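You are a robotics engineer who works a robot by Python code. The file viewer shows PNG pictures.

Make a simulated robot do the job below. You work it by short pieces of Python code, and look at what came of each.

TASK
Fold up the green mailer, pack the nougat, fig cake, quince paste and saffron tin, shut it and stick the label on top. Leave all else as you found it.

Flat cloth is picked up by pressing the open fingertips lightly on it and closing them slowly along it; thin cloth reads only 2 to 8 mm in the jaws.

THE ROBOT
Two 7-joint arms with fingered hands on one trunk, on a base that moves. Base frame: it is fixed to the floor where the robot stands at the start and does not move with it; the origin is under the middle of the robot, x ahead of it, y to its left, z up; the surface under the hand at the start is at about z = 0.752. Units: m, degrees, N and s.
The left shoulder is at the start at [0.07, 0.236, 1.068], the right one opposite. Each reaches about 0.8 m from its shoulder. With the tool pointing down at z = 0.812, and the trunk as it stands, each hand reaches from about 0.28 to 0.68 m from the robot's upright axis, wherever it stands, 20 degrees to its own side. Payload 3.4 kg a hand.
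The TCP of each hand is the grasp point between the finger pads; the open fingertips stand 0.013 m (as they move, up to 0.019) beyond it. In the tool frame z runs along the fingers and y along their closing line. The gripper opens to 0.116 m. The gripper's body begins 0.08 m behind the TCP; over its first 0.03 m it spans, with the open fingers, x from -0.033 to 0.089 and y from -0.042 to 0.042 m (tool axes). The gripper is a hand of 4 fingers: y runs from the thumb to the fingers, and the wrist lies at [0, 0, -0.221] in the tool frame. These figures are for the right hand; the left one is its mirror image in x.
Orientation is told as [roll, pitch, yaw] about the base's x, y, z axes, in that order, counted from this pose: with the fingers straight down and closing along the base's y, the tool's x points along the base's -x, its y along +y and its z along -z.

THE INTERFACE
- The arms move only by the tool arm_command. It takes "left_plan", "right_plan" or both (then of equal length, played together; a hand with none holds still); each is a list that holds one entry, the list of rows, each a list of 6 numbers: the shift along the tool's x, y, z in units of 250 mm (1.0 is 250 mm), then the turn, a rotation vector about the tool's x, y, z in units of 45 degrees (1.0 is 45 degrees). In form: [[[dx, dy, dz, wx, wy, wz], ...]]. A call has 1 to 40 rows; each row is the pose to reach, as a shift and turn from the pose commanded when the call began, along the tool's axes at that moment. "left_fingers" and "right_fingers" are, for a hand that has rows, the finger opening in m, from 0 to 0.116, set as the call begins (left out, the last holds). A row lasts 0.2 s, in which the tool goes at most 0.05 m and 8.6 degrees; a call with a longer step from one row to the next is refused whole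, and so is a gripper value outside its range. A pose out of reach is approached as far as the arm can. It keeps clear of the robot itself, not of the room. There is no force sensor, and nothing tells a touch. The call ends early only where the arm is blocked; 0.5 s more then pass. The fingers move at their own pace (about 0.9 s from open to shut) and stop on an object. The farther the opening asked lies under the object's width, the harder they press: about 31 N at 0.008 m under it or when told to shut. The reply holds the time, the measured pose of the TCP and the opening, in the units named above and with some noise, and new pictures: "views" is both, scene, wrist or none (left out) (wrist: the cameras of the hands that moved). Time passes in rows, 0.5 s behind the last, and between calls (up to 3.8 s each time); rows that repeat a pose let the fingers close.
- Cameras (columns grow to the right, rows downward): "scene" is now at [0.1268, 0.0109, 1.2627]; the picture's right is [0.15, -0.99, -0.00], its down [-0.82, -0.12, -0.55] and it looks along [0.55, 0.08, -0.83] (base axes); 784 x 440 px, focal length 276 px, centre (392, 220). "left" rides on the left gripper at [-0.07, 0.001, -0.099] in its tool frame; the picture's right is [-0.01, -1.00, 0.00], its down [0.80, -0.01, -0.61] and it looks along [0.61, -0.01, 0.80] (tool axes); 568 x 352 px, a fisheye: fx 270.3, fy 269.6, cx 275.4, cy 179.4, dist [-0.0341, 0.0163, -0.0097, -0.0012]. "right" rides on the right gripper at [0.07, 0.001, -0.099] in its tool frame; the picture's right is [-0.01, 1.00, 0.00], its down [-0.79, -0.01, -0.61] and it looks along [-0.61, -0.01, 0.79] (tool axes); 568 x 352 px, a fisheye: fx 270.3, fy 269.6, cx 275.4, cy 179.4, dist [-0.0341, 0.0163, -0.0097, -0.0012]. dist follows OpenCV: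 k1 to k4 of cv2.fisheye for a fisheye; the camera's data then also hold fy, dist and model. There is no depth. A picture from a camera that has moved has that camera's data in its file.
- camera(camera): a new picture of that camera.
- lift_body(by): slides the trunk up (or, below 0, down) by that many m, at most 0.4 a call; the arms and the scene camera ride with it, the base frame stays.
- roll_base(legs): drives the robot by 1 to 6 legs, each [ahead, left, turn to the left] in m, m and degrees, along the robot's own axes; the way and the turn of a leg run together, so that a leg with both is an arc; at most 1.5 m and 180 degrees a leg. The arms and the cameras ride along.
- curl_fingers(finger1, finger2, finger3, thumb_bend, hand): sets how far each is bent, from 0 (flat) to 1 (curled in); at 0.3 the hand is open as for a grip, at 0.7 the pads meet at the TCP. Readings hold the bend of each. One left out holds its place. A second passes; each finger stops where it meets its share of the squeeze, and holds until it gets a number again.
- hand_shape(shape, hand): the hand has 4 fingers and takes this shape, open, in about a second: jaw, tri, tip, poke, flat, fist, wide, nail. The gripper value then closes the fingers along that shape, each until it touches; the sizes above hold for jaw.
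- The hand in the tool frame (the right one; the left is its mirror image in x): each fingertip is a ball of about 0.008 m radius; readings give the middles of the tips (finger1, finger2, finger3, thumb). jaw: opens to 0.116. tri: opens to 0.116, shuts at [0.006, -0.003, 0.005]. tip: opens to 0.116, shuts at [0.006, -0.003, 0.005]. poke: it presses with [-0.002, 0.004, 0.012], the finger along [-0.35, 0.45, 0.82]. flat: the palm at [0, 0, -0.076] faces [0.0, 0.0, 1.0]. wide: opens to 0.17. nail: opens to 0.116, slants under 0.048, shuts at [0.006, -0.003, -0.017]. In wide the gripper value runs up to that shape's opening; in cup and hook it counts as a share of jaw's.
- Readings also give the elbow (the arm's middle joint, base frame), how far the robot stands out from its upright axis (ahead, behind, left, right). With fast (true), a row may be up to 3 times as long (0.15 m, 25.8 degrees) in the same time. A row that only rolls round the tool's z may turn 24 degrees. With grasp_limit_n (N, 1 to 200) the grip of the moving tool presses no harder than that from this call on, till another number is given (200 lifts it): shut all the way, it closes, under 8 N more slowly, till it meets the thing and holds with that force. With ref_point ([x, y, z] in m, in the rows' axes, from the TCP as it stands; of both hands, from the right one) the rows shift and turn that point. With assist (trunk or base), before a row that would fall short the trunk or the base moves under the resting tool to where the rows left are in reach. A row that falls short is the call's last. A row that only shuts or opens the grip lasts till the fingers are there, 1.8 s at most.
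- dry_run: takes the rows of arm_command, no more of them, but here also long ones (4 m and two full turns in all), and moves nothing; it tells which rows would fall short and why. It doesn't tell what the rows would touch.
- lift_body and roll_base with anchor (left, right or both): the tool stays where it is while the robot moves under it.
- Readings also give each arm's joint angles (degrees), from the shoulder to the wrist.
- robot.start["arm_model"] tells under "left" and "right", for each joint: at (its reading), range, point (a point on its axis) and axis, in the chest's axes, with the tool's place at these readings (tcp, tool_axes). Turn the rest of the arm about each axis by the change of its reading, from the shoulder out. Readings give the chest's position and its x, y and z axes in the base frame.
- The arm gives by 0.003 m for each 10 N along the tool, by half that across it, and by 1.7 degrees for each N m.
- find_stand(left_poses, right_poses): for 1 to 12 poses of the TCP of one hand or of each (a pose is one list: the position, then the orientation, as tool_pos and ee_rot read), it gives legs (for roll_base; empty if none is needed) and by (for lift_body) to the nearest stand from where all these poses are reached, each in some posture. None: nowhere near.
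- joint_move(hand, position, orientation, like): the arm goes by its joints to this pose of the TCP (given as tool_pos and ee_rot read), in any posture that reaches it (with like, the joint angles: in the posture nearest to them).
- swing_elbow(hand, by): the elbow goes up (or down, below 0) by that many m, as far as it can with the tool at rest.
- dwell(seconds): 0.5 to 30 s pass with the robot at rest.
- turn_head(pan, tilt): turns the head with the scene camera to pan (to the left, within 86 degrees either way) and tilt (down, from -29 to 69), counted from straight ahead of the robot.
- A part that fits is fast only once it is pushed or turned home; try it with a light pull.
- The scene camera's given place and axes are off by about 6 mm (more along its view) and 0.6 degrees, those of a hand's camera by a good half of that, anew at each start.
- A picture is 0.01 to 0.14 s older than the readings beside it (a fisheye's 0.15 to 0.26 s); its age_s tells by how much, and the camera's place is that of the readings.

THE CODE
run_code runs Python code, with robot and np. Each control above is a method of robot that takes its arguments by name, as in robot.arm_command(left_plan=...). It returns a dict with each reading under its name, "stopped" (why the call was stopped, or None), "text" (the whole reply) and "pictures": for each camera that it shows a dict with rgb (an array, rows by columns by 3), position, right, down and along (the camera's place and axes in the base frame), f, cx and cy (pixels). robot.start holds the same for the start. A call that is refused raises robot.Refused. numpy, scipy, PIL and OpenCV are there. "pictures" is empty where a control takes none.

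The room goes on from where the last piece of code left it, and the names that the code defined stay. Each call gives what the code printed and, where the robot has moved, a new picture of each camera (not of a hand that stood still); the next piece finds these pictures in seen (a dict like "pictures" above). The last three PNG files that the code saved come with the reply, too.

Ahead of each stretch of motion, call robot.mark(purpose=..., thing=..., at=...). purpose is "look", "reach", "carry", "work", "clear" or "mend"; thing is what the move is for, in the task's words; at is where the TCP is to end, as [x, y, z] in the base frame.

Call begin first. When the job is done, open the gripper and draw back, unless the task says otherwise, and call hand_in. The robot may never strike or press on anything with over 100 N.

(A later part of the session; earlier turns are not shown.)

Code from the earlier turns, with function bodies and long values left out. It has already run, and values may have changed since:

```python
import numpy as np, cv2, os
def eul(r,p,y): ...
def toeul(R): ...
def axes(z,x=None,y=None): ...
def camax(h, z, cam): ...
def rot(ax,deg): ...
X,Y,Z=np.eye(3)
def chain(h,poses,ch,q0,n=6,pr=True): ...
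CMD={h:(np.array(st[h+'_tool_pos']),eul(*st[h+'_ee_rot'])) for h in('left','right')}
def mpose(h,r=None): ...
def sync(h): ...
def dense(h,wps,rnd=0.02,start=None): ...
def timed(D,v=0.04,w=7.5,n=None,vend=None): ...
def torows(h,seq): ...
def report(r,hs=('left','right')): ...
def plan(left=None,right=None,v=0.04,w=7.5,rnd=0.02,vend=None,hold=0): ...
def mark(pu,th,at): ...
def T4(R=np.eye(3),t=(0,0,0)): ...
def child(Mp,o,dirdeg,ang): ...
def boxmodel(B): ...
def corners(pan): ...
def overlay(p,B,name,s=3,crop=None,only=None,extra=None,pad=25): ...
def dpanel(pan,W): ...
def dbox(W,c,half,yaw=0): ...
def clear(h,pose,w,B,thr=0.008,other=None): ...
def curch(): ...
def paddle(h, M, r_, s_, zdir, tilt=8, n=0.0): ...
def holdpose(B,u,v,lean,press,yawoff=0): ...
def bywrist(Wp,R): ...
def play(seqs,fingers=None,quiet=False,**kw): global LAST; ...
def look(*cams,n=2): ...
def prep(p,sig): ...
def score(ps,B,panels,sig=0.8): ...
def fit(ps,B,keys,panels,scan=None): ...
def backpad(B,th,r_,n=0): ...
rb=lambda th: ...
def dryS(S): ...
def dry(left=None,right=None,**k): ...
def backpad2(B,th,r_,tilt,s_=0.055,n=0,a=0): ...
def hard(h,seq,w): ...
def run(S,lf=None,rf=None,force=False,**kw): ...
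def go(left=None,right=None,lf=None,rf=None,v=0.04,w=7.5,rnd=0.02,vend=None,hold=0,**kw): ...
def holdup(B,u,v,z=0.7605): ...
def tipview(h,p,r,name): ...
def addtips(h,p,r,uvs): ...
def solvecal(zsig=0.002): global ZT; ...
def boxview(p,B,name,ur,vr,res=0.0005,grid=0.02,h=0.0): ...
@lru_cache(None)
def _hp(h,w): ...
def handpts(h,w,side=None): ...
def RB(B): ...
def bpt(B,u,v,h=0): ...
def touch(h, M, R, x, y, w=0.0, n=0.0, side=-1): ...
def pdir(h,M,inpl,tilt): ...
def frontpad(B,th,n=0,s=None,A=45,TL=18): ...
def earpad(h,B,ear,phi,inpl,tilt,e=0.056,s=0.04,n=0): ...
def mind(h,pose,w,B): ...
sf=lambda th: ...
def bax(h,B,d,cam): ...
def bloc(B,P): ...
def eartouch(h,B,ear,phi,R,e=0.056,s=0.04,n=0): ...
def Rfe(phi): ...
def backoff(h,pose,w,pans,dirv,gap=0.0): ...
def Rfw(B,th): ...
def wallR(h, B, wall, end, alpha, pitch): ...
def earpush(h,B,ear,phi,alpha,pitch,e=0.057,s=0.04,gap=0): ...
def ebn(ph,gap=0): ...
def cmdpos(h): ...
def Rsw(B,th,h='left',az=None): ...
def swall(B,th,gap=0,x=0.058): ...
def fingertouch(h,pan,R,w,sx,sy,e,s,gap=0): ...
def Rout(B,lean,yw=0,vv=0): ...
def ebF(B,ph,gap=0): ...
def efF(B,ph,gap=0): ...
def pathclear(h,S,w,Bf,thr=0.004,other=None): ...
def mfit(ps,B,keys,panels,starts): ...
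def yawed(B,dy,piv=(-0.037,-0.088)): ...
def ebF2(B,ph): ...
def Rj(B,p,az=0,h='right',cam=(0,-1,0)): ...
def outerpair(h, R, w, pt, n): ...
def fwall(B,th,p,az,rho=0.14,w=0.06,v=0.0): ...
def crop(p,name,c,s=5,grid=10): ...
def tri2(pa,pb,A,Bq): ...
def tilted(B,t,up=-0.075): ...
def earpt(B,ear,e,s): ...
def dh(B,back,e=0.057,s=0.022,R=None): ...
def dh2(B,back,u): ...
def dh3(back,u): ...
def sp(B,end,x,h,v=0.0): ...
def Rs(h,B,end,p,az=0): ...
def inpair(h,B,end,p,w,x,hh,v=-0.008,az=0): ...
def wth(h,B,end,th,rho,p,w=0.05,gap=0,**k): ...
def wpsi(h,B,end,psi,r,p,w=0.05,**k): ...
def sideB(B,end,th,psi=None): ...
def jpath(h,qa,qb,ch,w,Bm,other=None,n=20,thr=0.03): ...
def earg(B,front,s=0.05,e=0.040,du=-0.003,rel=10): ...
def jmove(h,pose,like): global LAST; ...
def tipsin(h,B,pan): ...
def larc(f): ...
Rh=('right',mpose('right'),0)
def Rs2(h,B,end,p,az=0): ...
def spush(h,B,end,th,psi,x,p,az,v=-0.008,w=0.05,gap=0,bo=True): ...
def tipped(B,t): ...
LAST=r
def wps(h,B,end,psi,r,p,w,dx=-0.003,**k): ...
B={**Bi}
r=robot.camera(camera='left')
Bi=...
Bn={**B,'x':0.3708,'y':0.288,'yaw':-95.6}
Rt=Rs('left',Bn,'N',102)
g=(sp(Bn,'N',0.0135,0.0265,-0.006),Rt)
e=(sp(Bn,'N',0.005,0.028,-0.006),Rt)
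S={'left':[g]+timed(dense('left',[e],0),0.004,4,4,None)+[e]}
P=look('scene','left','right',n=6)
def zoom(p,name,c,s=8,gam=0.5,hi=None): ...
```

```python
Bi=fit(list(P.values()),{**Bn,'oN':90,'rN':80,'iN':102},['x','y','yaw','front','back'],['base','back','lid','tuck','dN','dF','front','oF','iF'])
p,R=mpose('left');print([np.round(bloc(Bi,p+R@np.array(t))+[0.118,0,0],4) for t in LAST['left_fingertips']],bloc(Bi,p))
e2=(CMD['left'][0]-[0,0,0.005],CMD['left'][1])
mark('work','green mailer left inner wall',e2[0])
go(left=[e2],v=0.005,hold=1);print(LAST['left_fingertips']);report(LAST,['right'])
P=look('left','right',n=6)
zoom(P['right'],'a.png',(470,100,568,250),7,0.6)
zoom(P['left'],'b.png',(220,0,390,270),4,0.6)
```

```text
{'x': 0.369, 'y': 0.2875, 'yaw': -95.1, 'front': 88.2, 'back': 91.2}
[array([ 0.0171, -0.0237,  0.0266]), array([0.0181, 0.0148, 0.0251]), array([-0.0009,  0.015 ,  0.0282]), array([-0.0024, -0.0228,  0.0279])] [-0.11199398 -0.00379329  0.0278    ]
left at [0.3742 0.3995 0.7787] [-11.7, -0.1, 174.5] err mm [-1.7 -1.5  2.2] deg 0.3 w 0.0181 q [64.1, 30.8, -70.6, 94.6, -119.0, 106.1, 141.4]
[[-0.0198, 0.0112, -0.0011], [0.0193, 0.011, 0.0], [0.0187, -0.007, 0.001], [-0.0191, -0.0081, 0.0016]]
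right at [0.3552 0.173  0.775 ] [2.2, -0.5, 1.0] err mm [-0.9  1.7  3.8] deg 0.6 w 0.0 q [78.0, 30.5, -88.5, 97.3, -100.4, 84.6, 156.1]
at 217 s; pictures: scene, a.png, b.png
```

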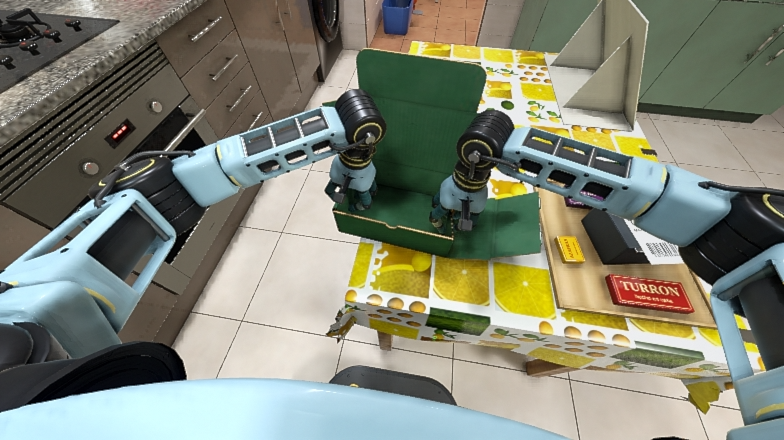

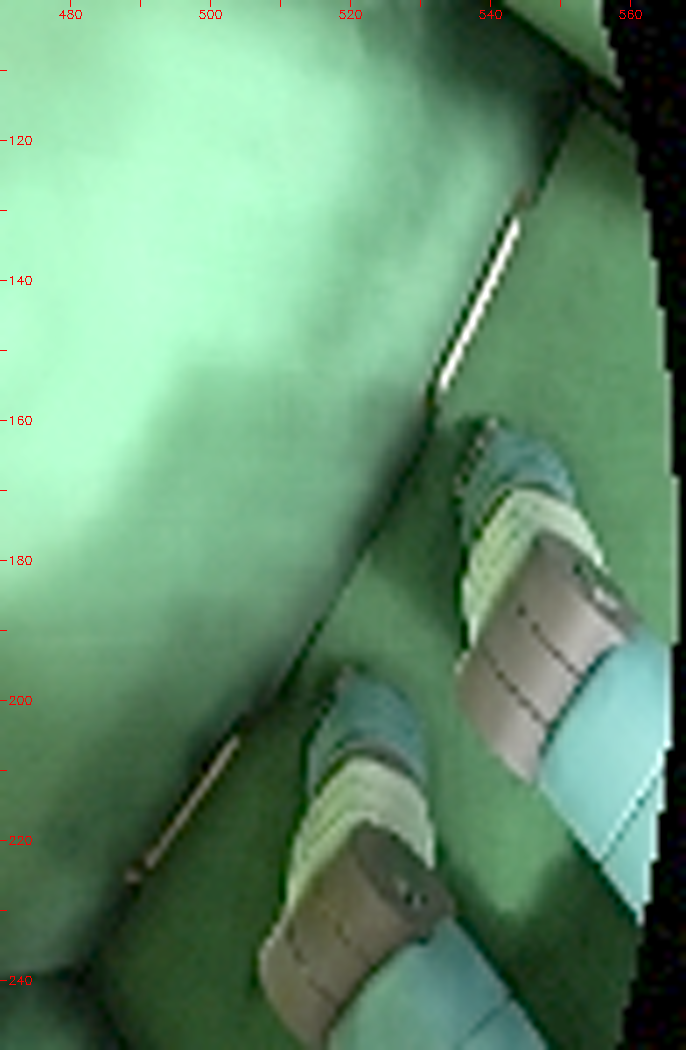

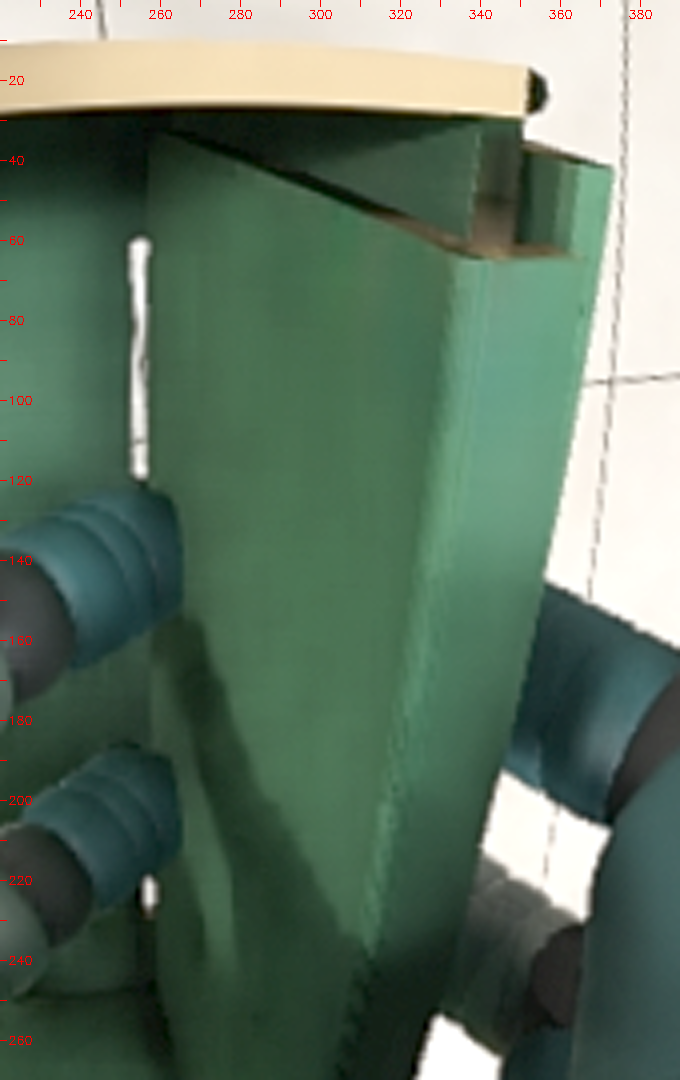

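```python
B={**Bi,'oN':90,'rN':88,'iN':94,'efN':90,'ebN':90,'oF':22,'efF':92,'ebF':90}
Rr=CMD['right'][1];pr=mpose('right')[0]
up1=(pr-0.02*Rr[:,2],Rr);up2=(pr-0.085*Rr[:,2],Rr)
mark('clear','green mailer right ears',up2[0])
S=plan(right=[up1,up2],v=0.03,rnd=0.003);S['right']=[(pr,Rr)]+S['right'];N=len(S['right'])
Lk=(CMD['left'][0]+[0,0,0.002],CMD['left'][1]);S['left']=[Lk]*N
run(S,lf=0.018,rf=0.018);print(LAST['left_fingertips'])
P=look('scene','left','right',n=4)
b=fit([P['scene']],B,['front'],['front'],{'front':(range(76,96,1),['front'])})
Bi=mfit(list(P.values()),{**b,'efF':80},['x','y','yaw','front','back','lid','oF','efF','ebF','dF'],['base','back','lid','tuck','dN','dF','front','oF','iF','efF','ebF'],[{},dict(back=87,lid=-1,ebF=82)])
overlay(P['scene'],Bi,'s.png',4,crop=(300,30,570,280));overlay(P['right'],Bi,'r.png',2);zoom(P['left'],'b.png',(200,0,390,270),4,0.6)
```

```text
right at [0.3538 0.1691 0.8589] [1.9, -0.1, 1.2] err mm [-1.5 -0.9 -1. ] deg 0.2 w 0.0175 q [85.2, 31.4, -82.4, 99.7, -92.7, 93.7, 157.2]
left at [0.3757 0.3997 0.7786] [-11.9, -0.3, 174.5] err mm [-0.2 -1.3  0.1] deg 0.3 w 0.0199 q [64.2, 30.8, -70.6, 94.8, -119.0, 106.3, 141.4]
[[-0.0189, 0.0126, 0.0001], [0.0191, 0.0124, -0.0003], [0.0191, -0.0094, 0.0012], [-0.0193, -0.0092, 0.0008]]
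{'front': 84.6}
1276.9 {'x': 0.3713, 'y': 0.2847, 'yaw': -96.2, 'front': 83.8, 'back': 92.0, 'lid': -2.4, 'oF': 26.6, 'efF': 82.7, 'ebF': 89.0, 'dF': -0.5}
at 219 s; pictures: scene, right, s.png, r.png, b.png
```

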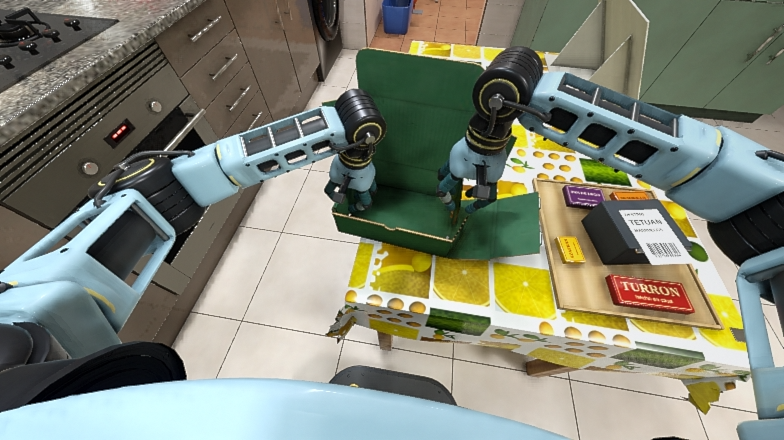

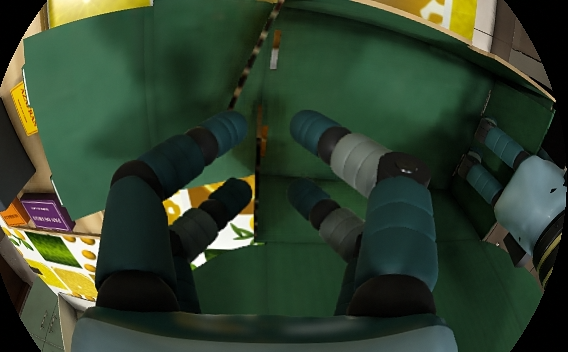

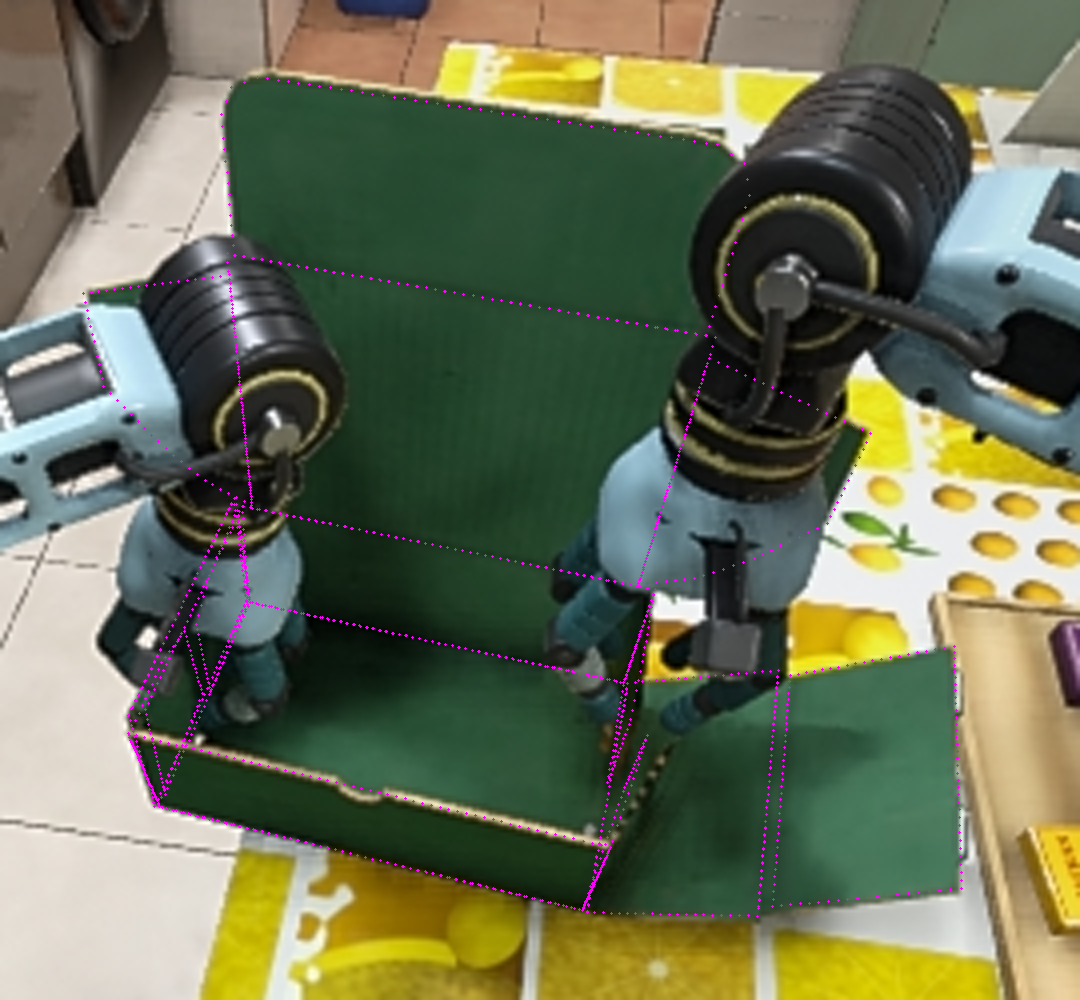

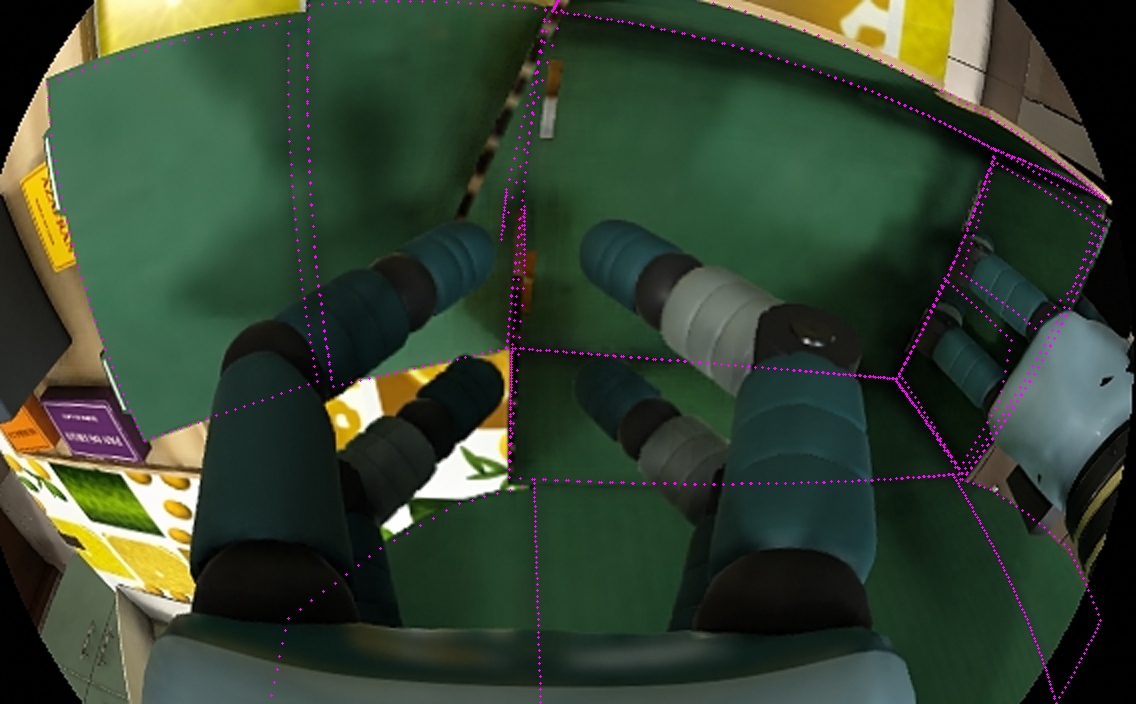

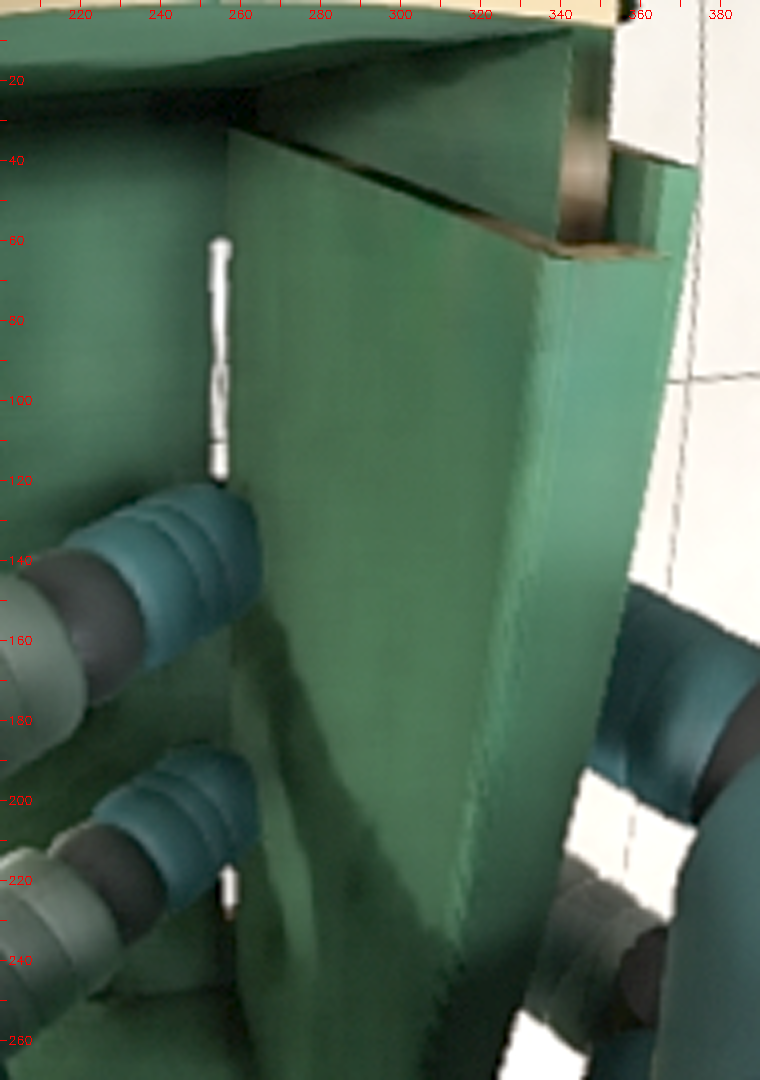

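```python
B={**Bi,'efF':71}
mark('work','green mailer left inner wall',CMD['left'][0])
run({'left':[CMD['left']]},lf=0.034);print(LAST['left_fingertips'])
P=look('scene','left','right',n=4)
Bi=mfit(list(P.values()),B,['x','y','yaw','front','back','lid','oF','efF','dF'],['base','back','lid','tuck','dN','dF','front','oF','iF','efF','ebF'],[{},dict(back=86,lid=-2,ebF=82)])
overlay(P['scene'],Bi,'s.png',4,crop=(300,30,570,280));zoom(P['left'],'b.png',(200,0,420,270),4,0.6);zoom(P['right'],'a.png',(430,70,568,220),6,0.6)
```

```text
left at [0.3765 0.4006 0.7774] [-12.0, -0.4, 174.6] err mm [ 0.6 -0.4 -1.1] deg 0.4 w 0.034 q [64.2, 30.8, -70.7, 94.7, -119.0, 106.3, 141.4]
[[-0.0192, 0.0251, 0.0046], [0.0194, 0.0274, 0.0049], [0.0195, -0.0238, 0.0043], [-0.0191, -0.0252, 0.0052]]
1108.5 {'x': 0.3731, 'y': 0.2964, 'yaw': -97.8, 'front': 85.4, 'back': 86.3, 'lid': -4.5, 'oF': 27.6, 'efF': 72.6, 'dF': -8.7}
at 221 s; pictures: scene, left, s.png, b.png, a.png
```

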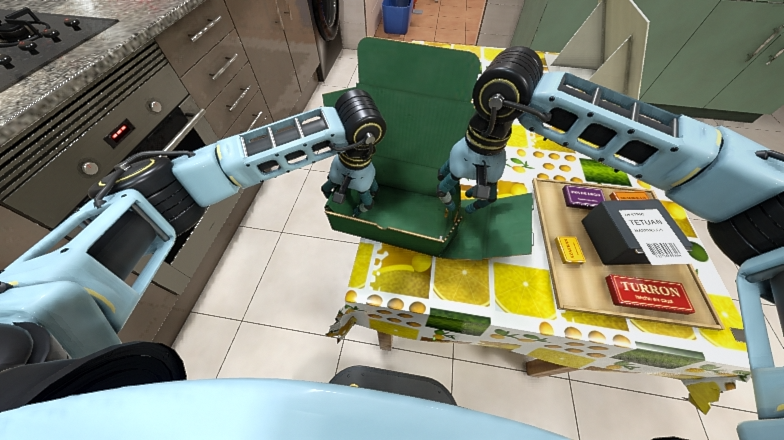

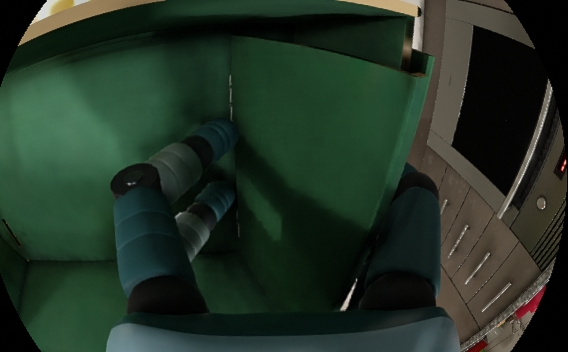

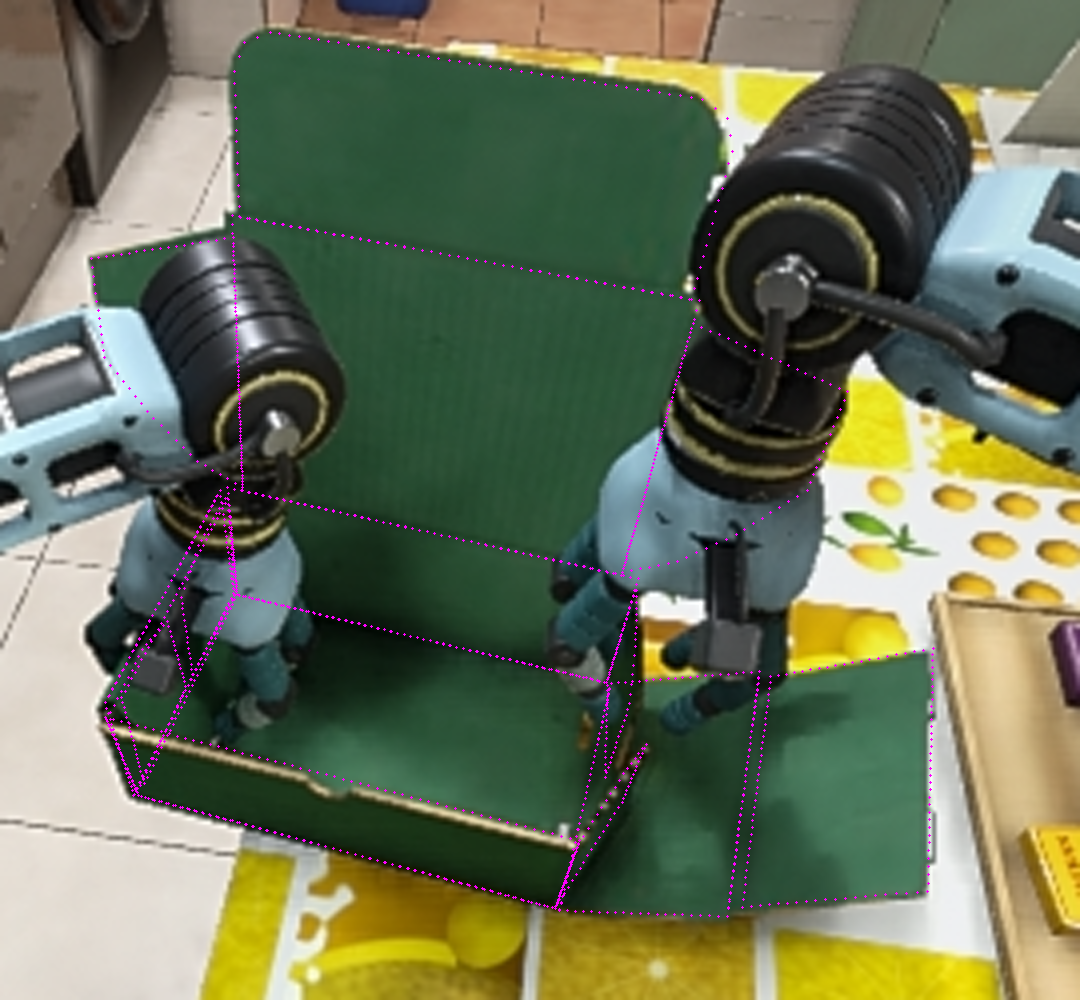

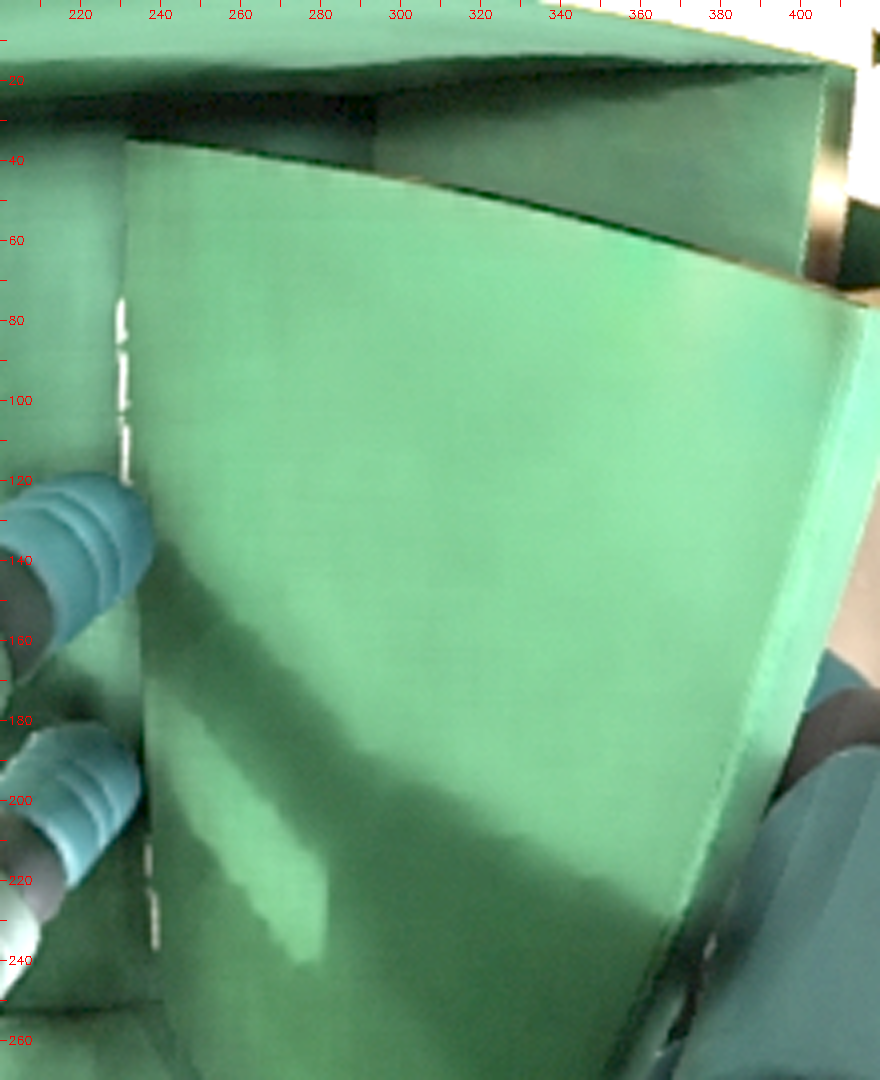

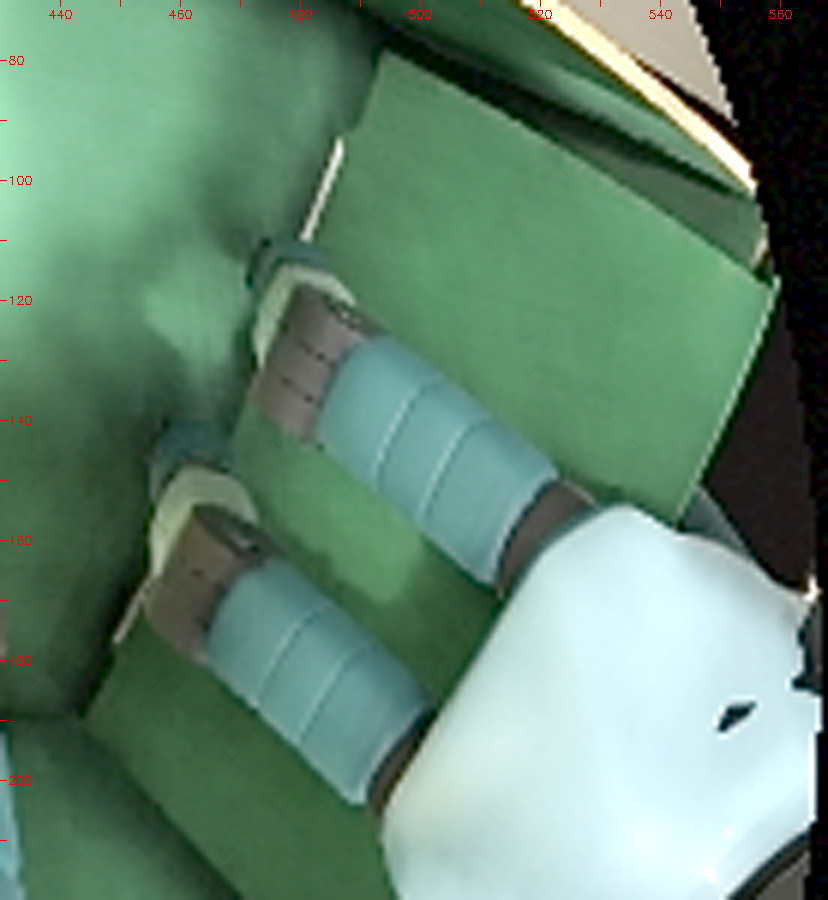

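```python
mark('work','green mailer left inner wall',CMD['left'][0])
run({'left':[CMD['left']]*3},lf=0.0);print(LAST['left_fingertips'],LAST['left_bend'])
P=look('scene','left','right',n=4)
Bi=mfit(list(P.values()),{**Bi,'dF':0},['x','y','yaw','front','back','lid','oF','efF'],['base','back','lid','tuck','dN','dF','front','oF','iF','efF','ebF'],[{},dict(y=0.29,yaw=-96.5),dict(y=0.285,yaw=-96,back=87,lid=-2)])
overlay(P['scene'],Bi,'s.png',4,crop=(300,30,570,280));zoom(P['left'],'b.png',(200,0,420,270),4,0.6)
p,R=mpose('left');print([np.round(bloc(Bi,p+R@np.array(t))+[0.118,0,0],4) for t in LAST['left_fingertips']],bloc(Bi,p))
```

```text
left at [0.3766 0.4008 0.7772] [-11.9, -0.3, 174.6] err mm [ 0.7 -0.2 -1.3] deg 0.4 w 0.0207 q [64.1, 30.9, -70.6, 94.8, -119.1, 106.2, 141.4]
[[-0.0186, 0.0105, 0.0013], [0.0189, 0.01, 0.0013], [0.0195, -0.0094, 0.0], [-0.0188, -0.0097, 0.0003]] [0.7, 0.7, 0.71, 0.64]
1170.2 {'x': 0.3729, 'y': 0.2852, 'yaw': -97.3, 'front': 83.4, 'back': 78.4, 'lid': 4.1, 'oF': 25.1, 'efF': 73.2}
[array([ 0.0135, -0.0293,  0.0204]), array([0.0118, 0.0082, 0.0203]), array([-0.007 ,  0.0082,  0.0255]), array([-0.0061, -0.0301,  0.0255])] [-0.11514322 -0.01097717  0.0237    ]
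at 222 s; pictures: scene, left, s.png, b.png
```

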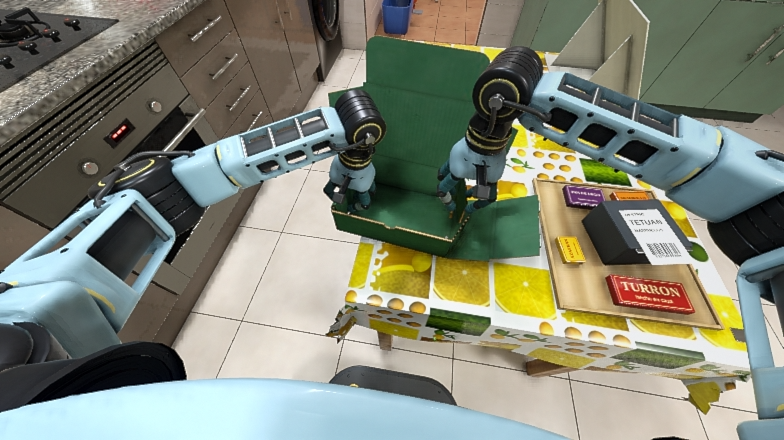

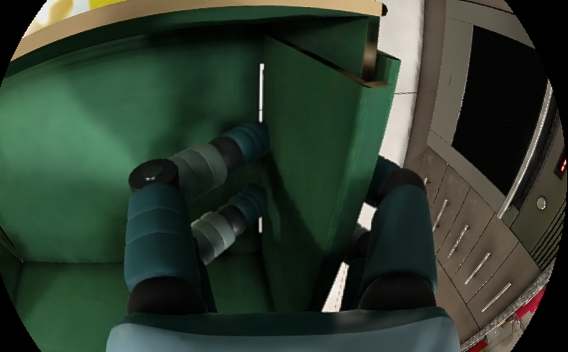

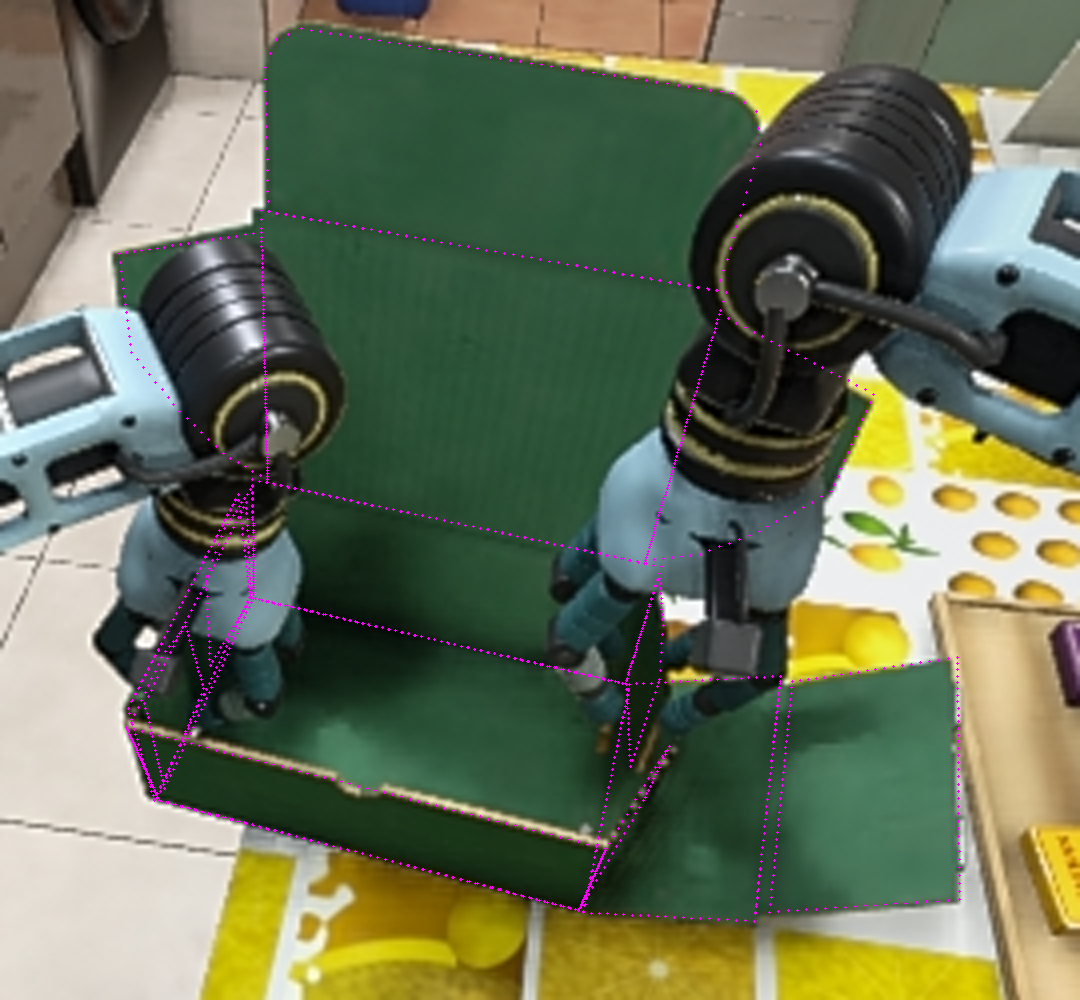

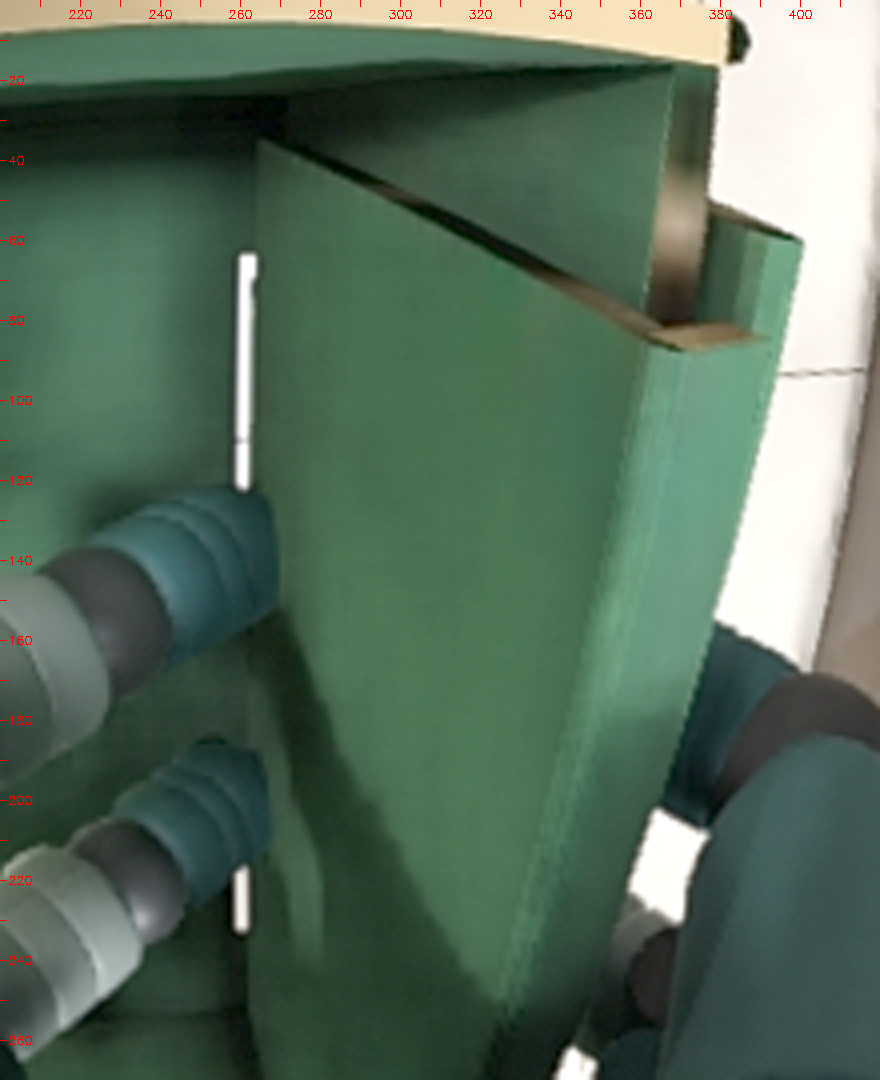

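```python
b=fit(list(P.values()),Bi,['back','lid'],['back','ebF','lid','tuck','dN','dF'])
b=fit([P['right']],b,['ebF'],['ebF'],{'ebF':(range(66,96,2),['ebF'])})
b=fit([P['right']],b,['efF'],['efF'],{'efF':(range(60,90,2),['efF'])})
Bi=b;overlay(P['right'],Bi,'r.png',3,crop=(150,0,400,280))
print(bloc(Bi,earpt(Bi,'efF',0.06,0.035)),bloc(Bi,earpt(Bi,'ebF',0.063,0.035)))
```

```text
{'back': 80.1, 'lid': 0.7}
{'ebF': 78.8}
{'efF': 69.5}
[ 0.13748719 -0.02503426  0.0411563 ] [0.12867067 0.02181456 0.04506702]
at 222 s; pictures: r.png
```

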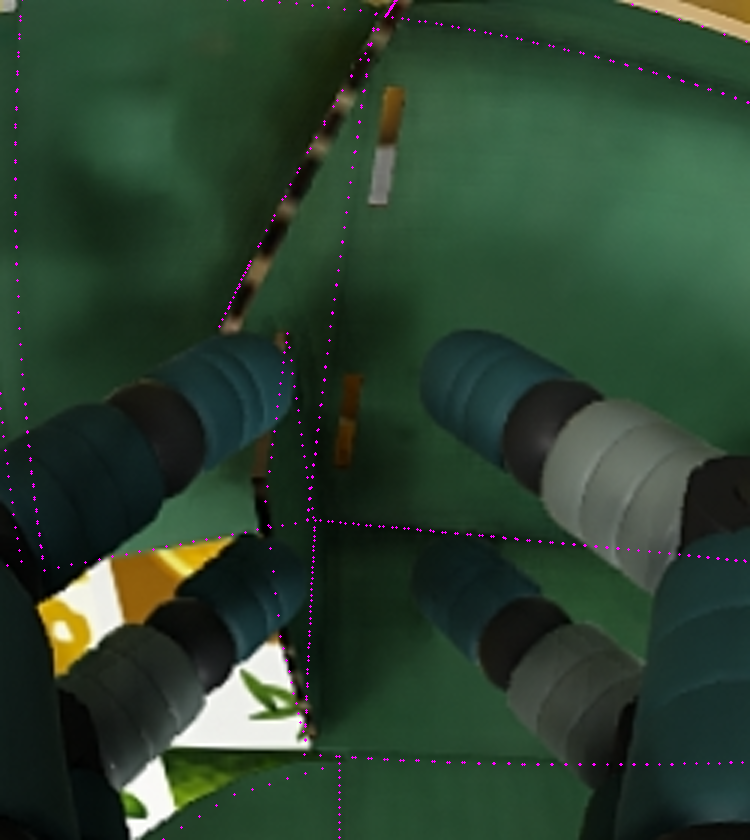

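```python
B={**Bi}
Rd=rot(Z,-4)@CMD['right'][1]
d=(bpt(B,0.120,0.0,0.040),Rd);print(toeul(Rd),clear('right',d,0.06,B,0.008))
mark('reach','green mailer right ears',d[0])
go(right=[(bpt(B,0.122,0.0,0.095),Rd),d],rf=0.06,v=0.025,rnd=0.005)
run({'right':[d]},rf=0.012);print(LAST['right_fingertips'])
run({'right':[d]*2},rf=0.0);print(LAST['right_fingertips'],LAST['right_bend'])
P=look('scene','right')
Bi=mfit(list(P.values()),{**B,'efF':86,'ebF':87},['x','y','yaw','front','back','lid'],['base','back','lid','tuck','dN','dF','front','oF','iF','efF','ebF'],[{},dict(back=82)])
tipsin('right',Bi,'efF');tipsin('right',Bi,'ebF')
overlay(P['right'],Bi,'r.png',2)
```

```text
[ 2.          0.         -2.71120746] ['oF:tip 5']
right at [0.3585 0.1684 0.7927] [1.9, 0.2, -2.9] err mm [ 0.7  2.2 -0.8] deg 0.3 w 0.0596 q [79.1, 31.3, -86.5, 98.1, -98.9, 87.3, 159.8]
right at [0.3583 0.1684 0.7927] [1.9, 0.2, -2.9] err mm [ 0.5  2.2 -0.8] deg 0.3 w 0.0079 q [79.1, 31.3, -86.5, 98.2, -99.0, 87.3, 159.8]
[[0.0189, 0.0069, 0.0039], [-0.0186, 0.0065, 0.0012], [-0.0185, -0.0088, 0.0023], [0.0186, -0.008, 0.0032]]
right at [0.3573 0.1682 0.7929] [1.9, 0.1, -2.9] err mm [-0.5  2.  -0.6] deg 0.2 w 0.0092 q [79.2, 31.3, -86.5, 98.2, -98.9, 87.4, 159.9]
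[[0.0191, 0.0068, 0.0023], [-0.0185, 0.0056, 0.001], [-0.0193, -0.0069, 0.0025], [0.019, -0.0064, 0.0013]] [0.72, 0.72, 0.71, 0.68]
922.5 {'x': 0.3739, 'y': 0.2857, 'yaw': -96.9, 'front': 83.9, 'back': 80.1, 'lid': 0.1}
[ 0.1132 -0.0219  0.0374] [ 0.0579 -0.0314  0.0064]
[0.1118 0.0157 0.0386] [ 0.0953 -0.0286  0.0104]
[0.1241 0.0174 0.0366] [ 0.0976 -0.0265 -0.0018]
[ 0.1263 -0.0209  0.0379] [ 0.0599 -0.0318 -0.0067]
[ 0.1132 -0.0219  0.0374] [0.1031 0.0198 0.0078]
[0.1118 0.0157 0.0386] [0.0663 0.0275 0.0072]
[0.1241 0.0174 0.0366] [ 0.0649  0.0259 -0.0052]
[ 0.1263 -0.0209  0.0379] [ 0.1029  0.0206 -0.0055]
at 226 s; pictures: scene, right, r.png
```

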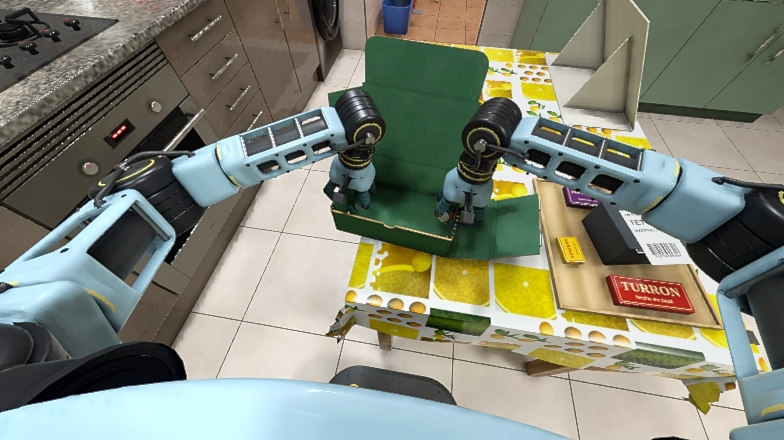

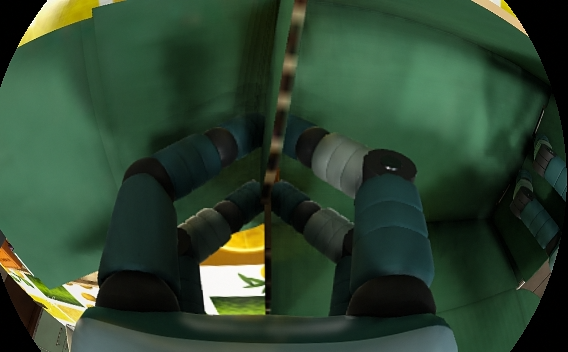

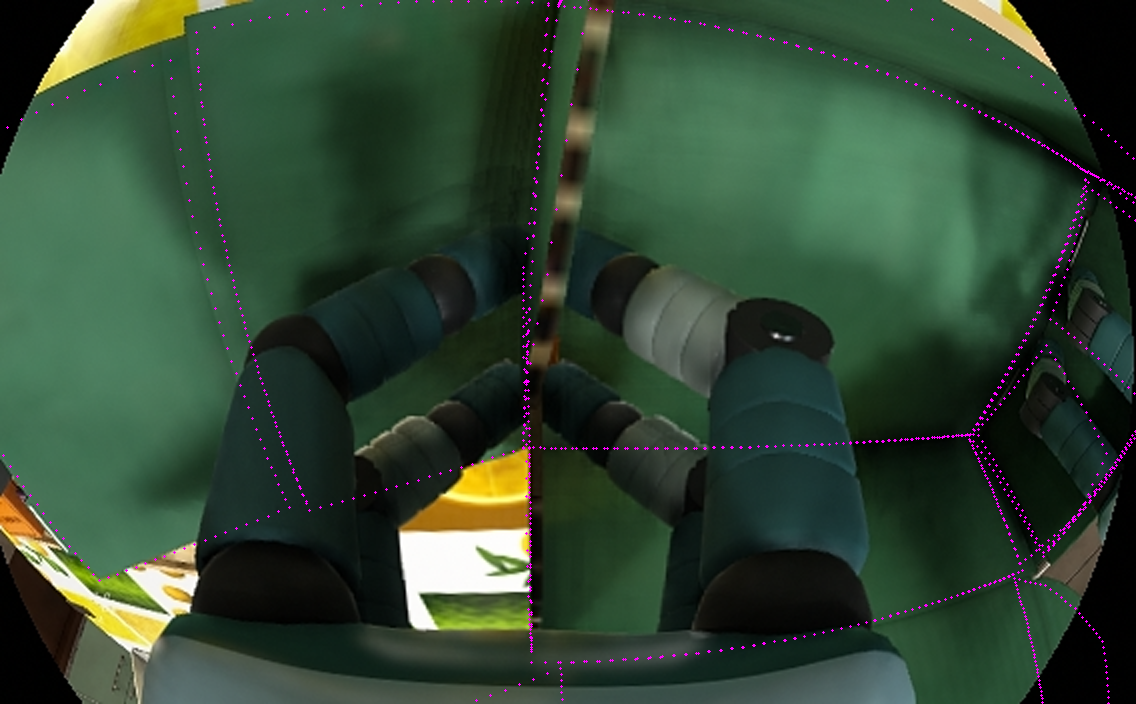

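```python
B={**Bi,'efF':86,'ebF':87}
pl,Rl=mpose('left');c=bloc(B,pl+Rl@np.mean(LAST['left_fingertips'],0));print(c)
Rn=Rs('left',B,'N',90);lo=(bpt(B,c[0],c[1]+0.003,0.021),Rn)
mark('work','green mailer left inner wall',lo[0])
go(left=[lo],lf=0.0,v=0.01,w=4,grasp_limit_n=4);print(LAST['left_fingertips'])
dn=(CMD['right'][0]+RB(B)@[-0.003,0,-0.014],CMD['right'][1])
mark('work','green mailer front and back walls',dn[0])
go(right=[dn],v=0.006);print(LAST['right_fingertips'],LAST['left_fingertips'])
P=look('scene','left','right')
Bi=mfit(list(P.values()),{**B,'efF':90,'ebF':90},['x','y','yaw','front','back','lid'],['base','back','lid','tuck','dN','dF','front','oF','iF','efF','ebF'],[dict(front=90,back=88,lid=-1),dict(front=87,back=85,lid=0)])
tipsin('right',Bi,'efF');tipsin('right',Bi,'ebF')
overlay(P['scene'],Bi,'s.png',4,crop=(300,30,570,280));zoom(P['left'],'b.png',(170,0,390,270),4,0.6);zoom(P['right'],'a.png',(450,90,568,250),6,0.6)
```

```text
[-0.11473445 -0.01137536  0.02266249]
left at [0.3799 0.4013 0.774 ] [0.0, 0.0, 173.1] err mm [ 0.5  0.7 -0.5] deg 0.0 w 0.0157 q [60.4, 36.5, -64.8, 96.0, -112.9, 98.1, 135.3]
[[-0.0197, 0.0123, 0.003], [0.0196, 0.0123, 0.0035], [0.0192, -0.0119, 0.0027], [-0.0195, -0.0133, 0.0035]]
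right at [0.3574 0.1704 0.7882] [2.0, 0.0, -3.0] err mm [-0.7  1.3  8.7] deg 0.3 w 0.0097 q [78.5, 30.6, -86.8, 97.2, -99.6, 86.6, 159.7]
[[0.0187, 0.006, 0.0016], [-0.0185, 0.0056, 0.001], [-0.019, -0.0067, 0.0007], [0.0184, -0.0058, 0.0026]] [[-0.0192, 0.0108, 0.0025], [0.0195, 0.0117, 0.0026], [0.0192, -0.0104, 0.0029], [-0.0194, -0.0111, 0.0039]]
1206.1 {'x': 0.3702, 'y': 0.2875, 'yaw': -96.9, 'front': 88.4, 'back': 86.0, 'lid': -3.0}
[ 0.1131 -0.0178  0.0333] [ 0.0596 -0.0316  0.0024]
[0.111  0.0193 0.0339] [ 0.0968 -0.0312  0.0045]
[0.1232 0.0207 0.0338] [ 0.0981 -0.031  -0.0077]
[ 0.1248 -0.0167  0.0319] [ 0.0607 -0.0302 -0.0093]
[ 0.1131 -0.0178  0.0333] [0.0964 0.0267 0.0024]
[0.111  0.0193 0.0339] [0.0594 0.0298 0.0045]
[0.1232 0.0207 0.0338] [ 0.058   0.0298 -0.0077]
[ 0.1248 -0.0167  0.0319] [ 0.0952  0.0254 -0.0093]
at 229 s; pictures: scene, right, left, s.png, b.png, a.png
```

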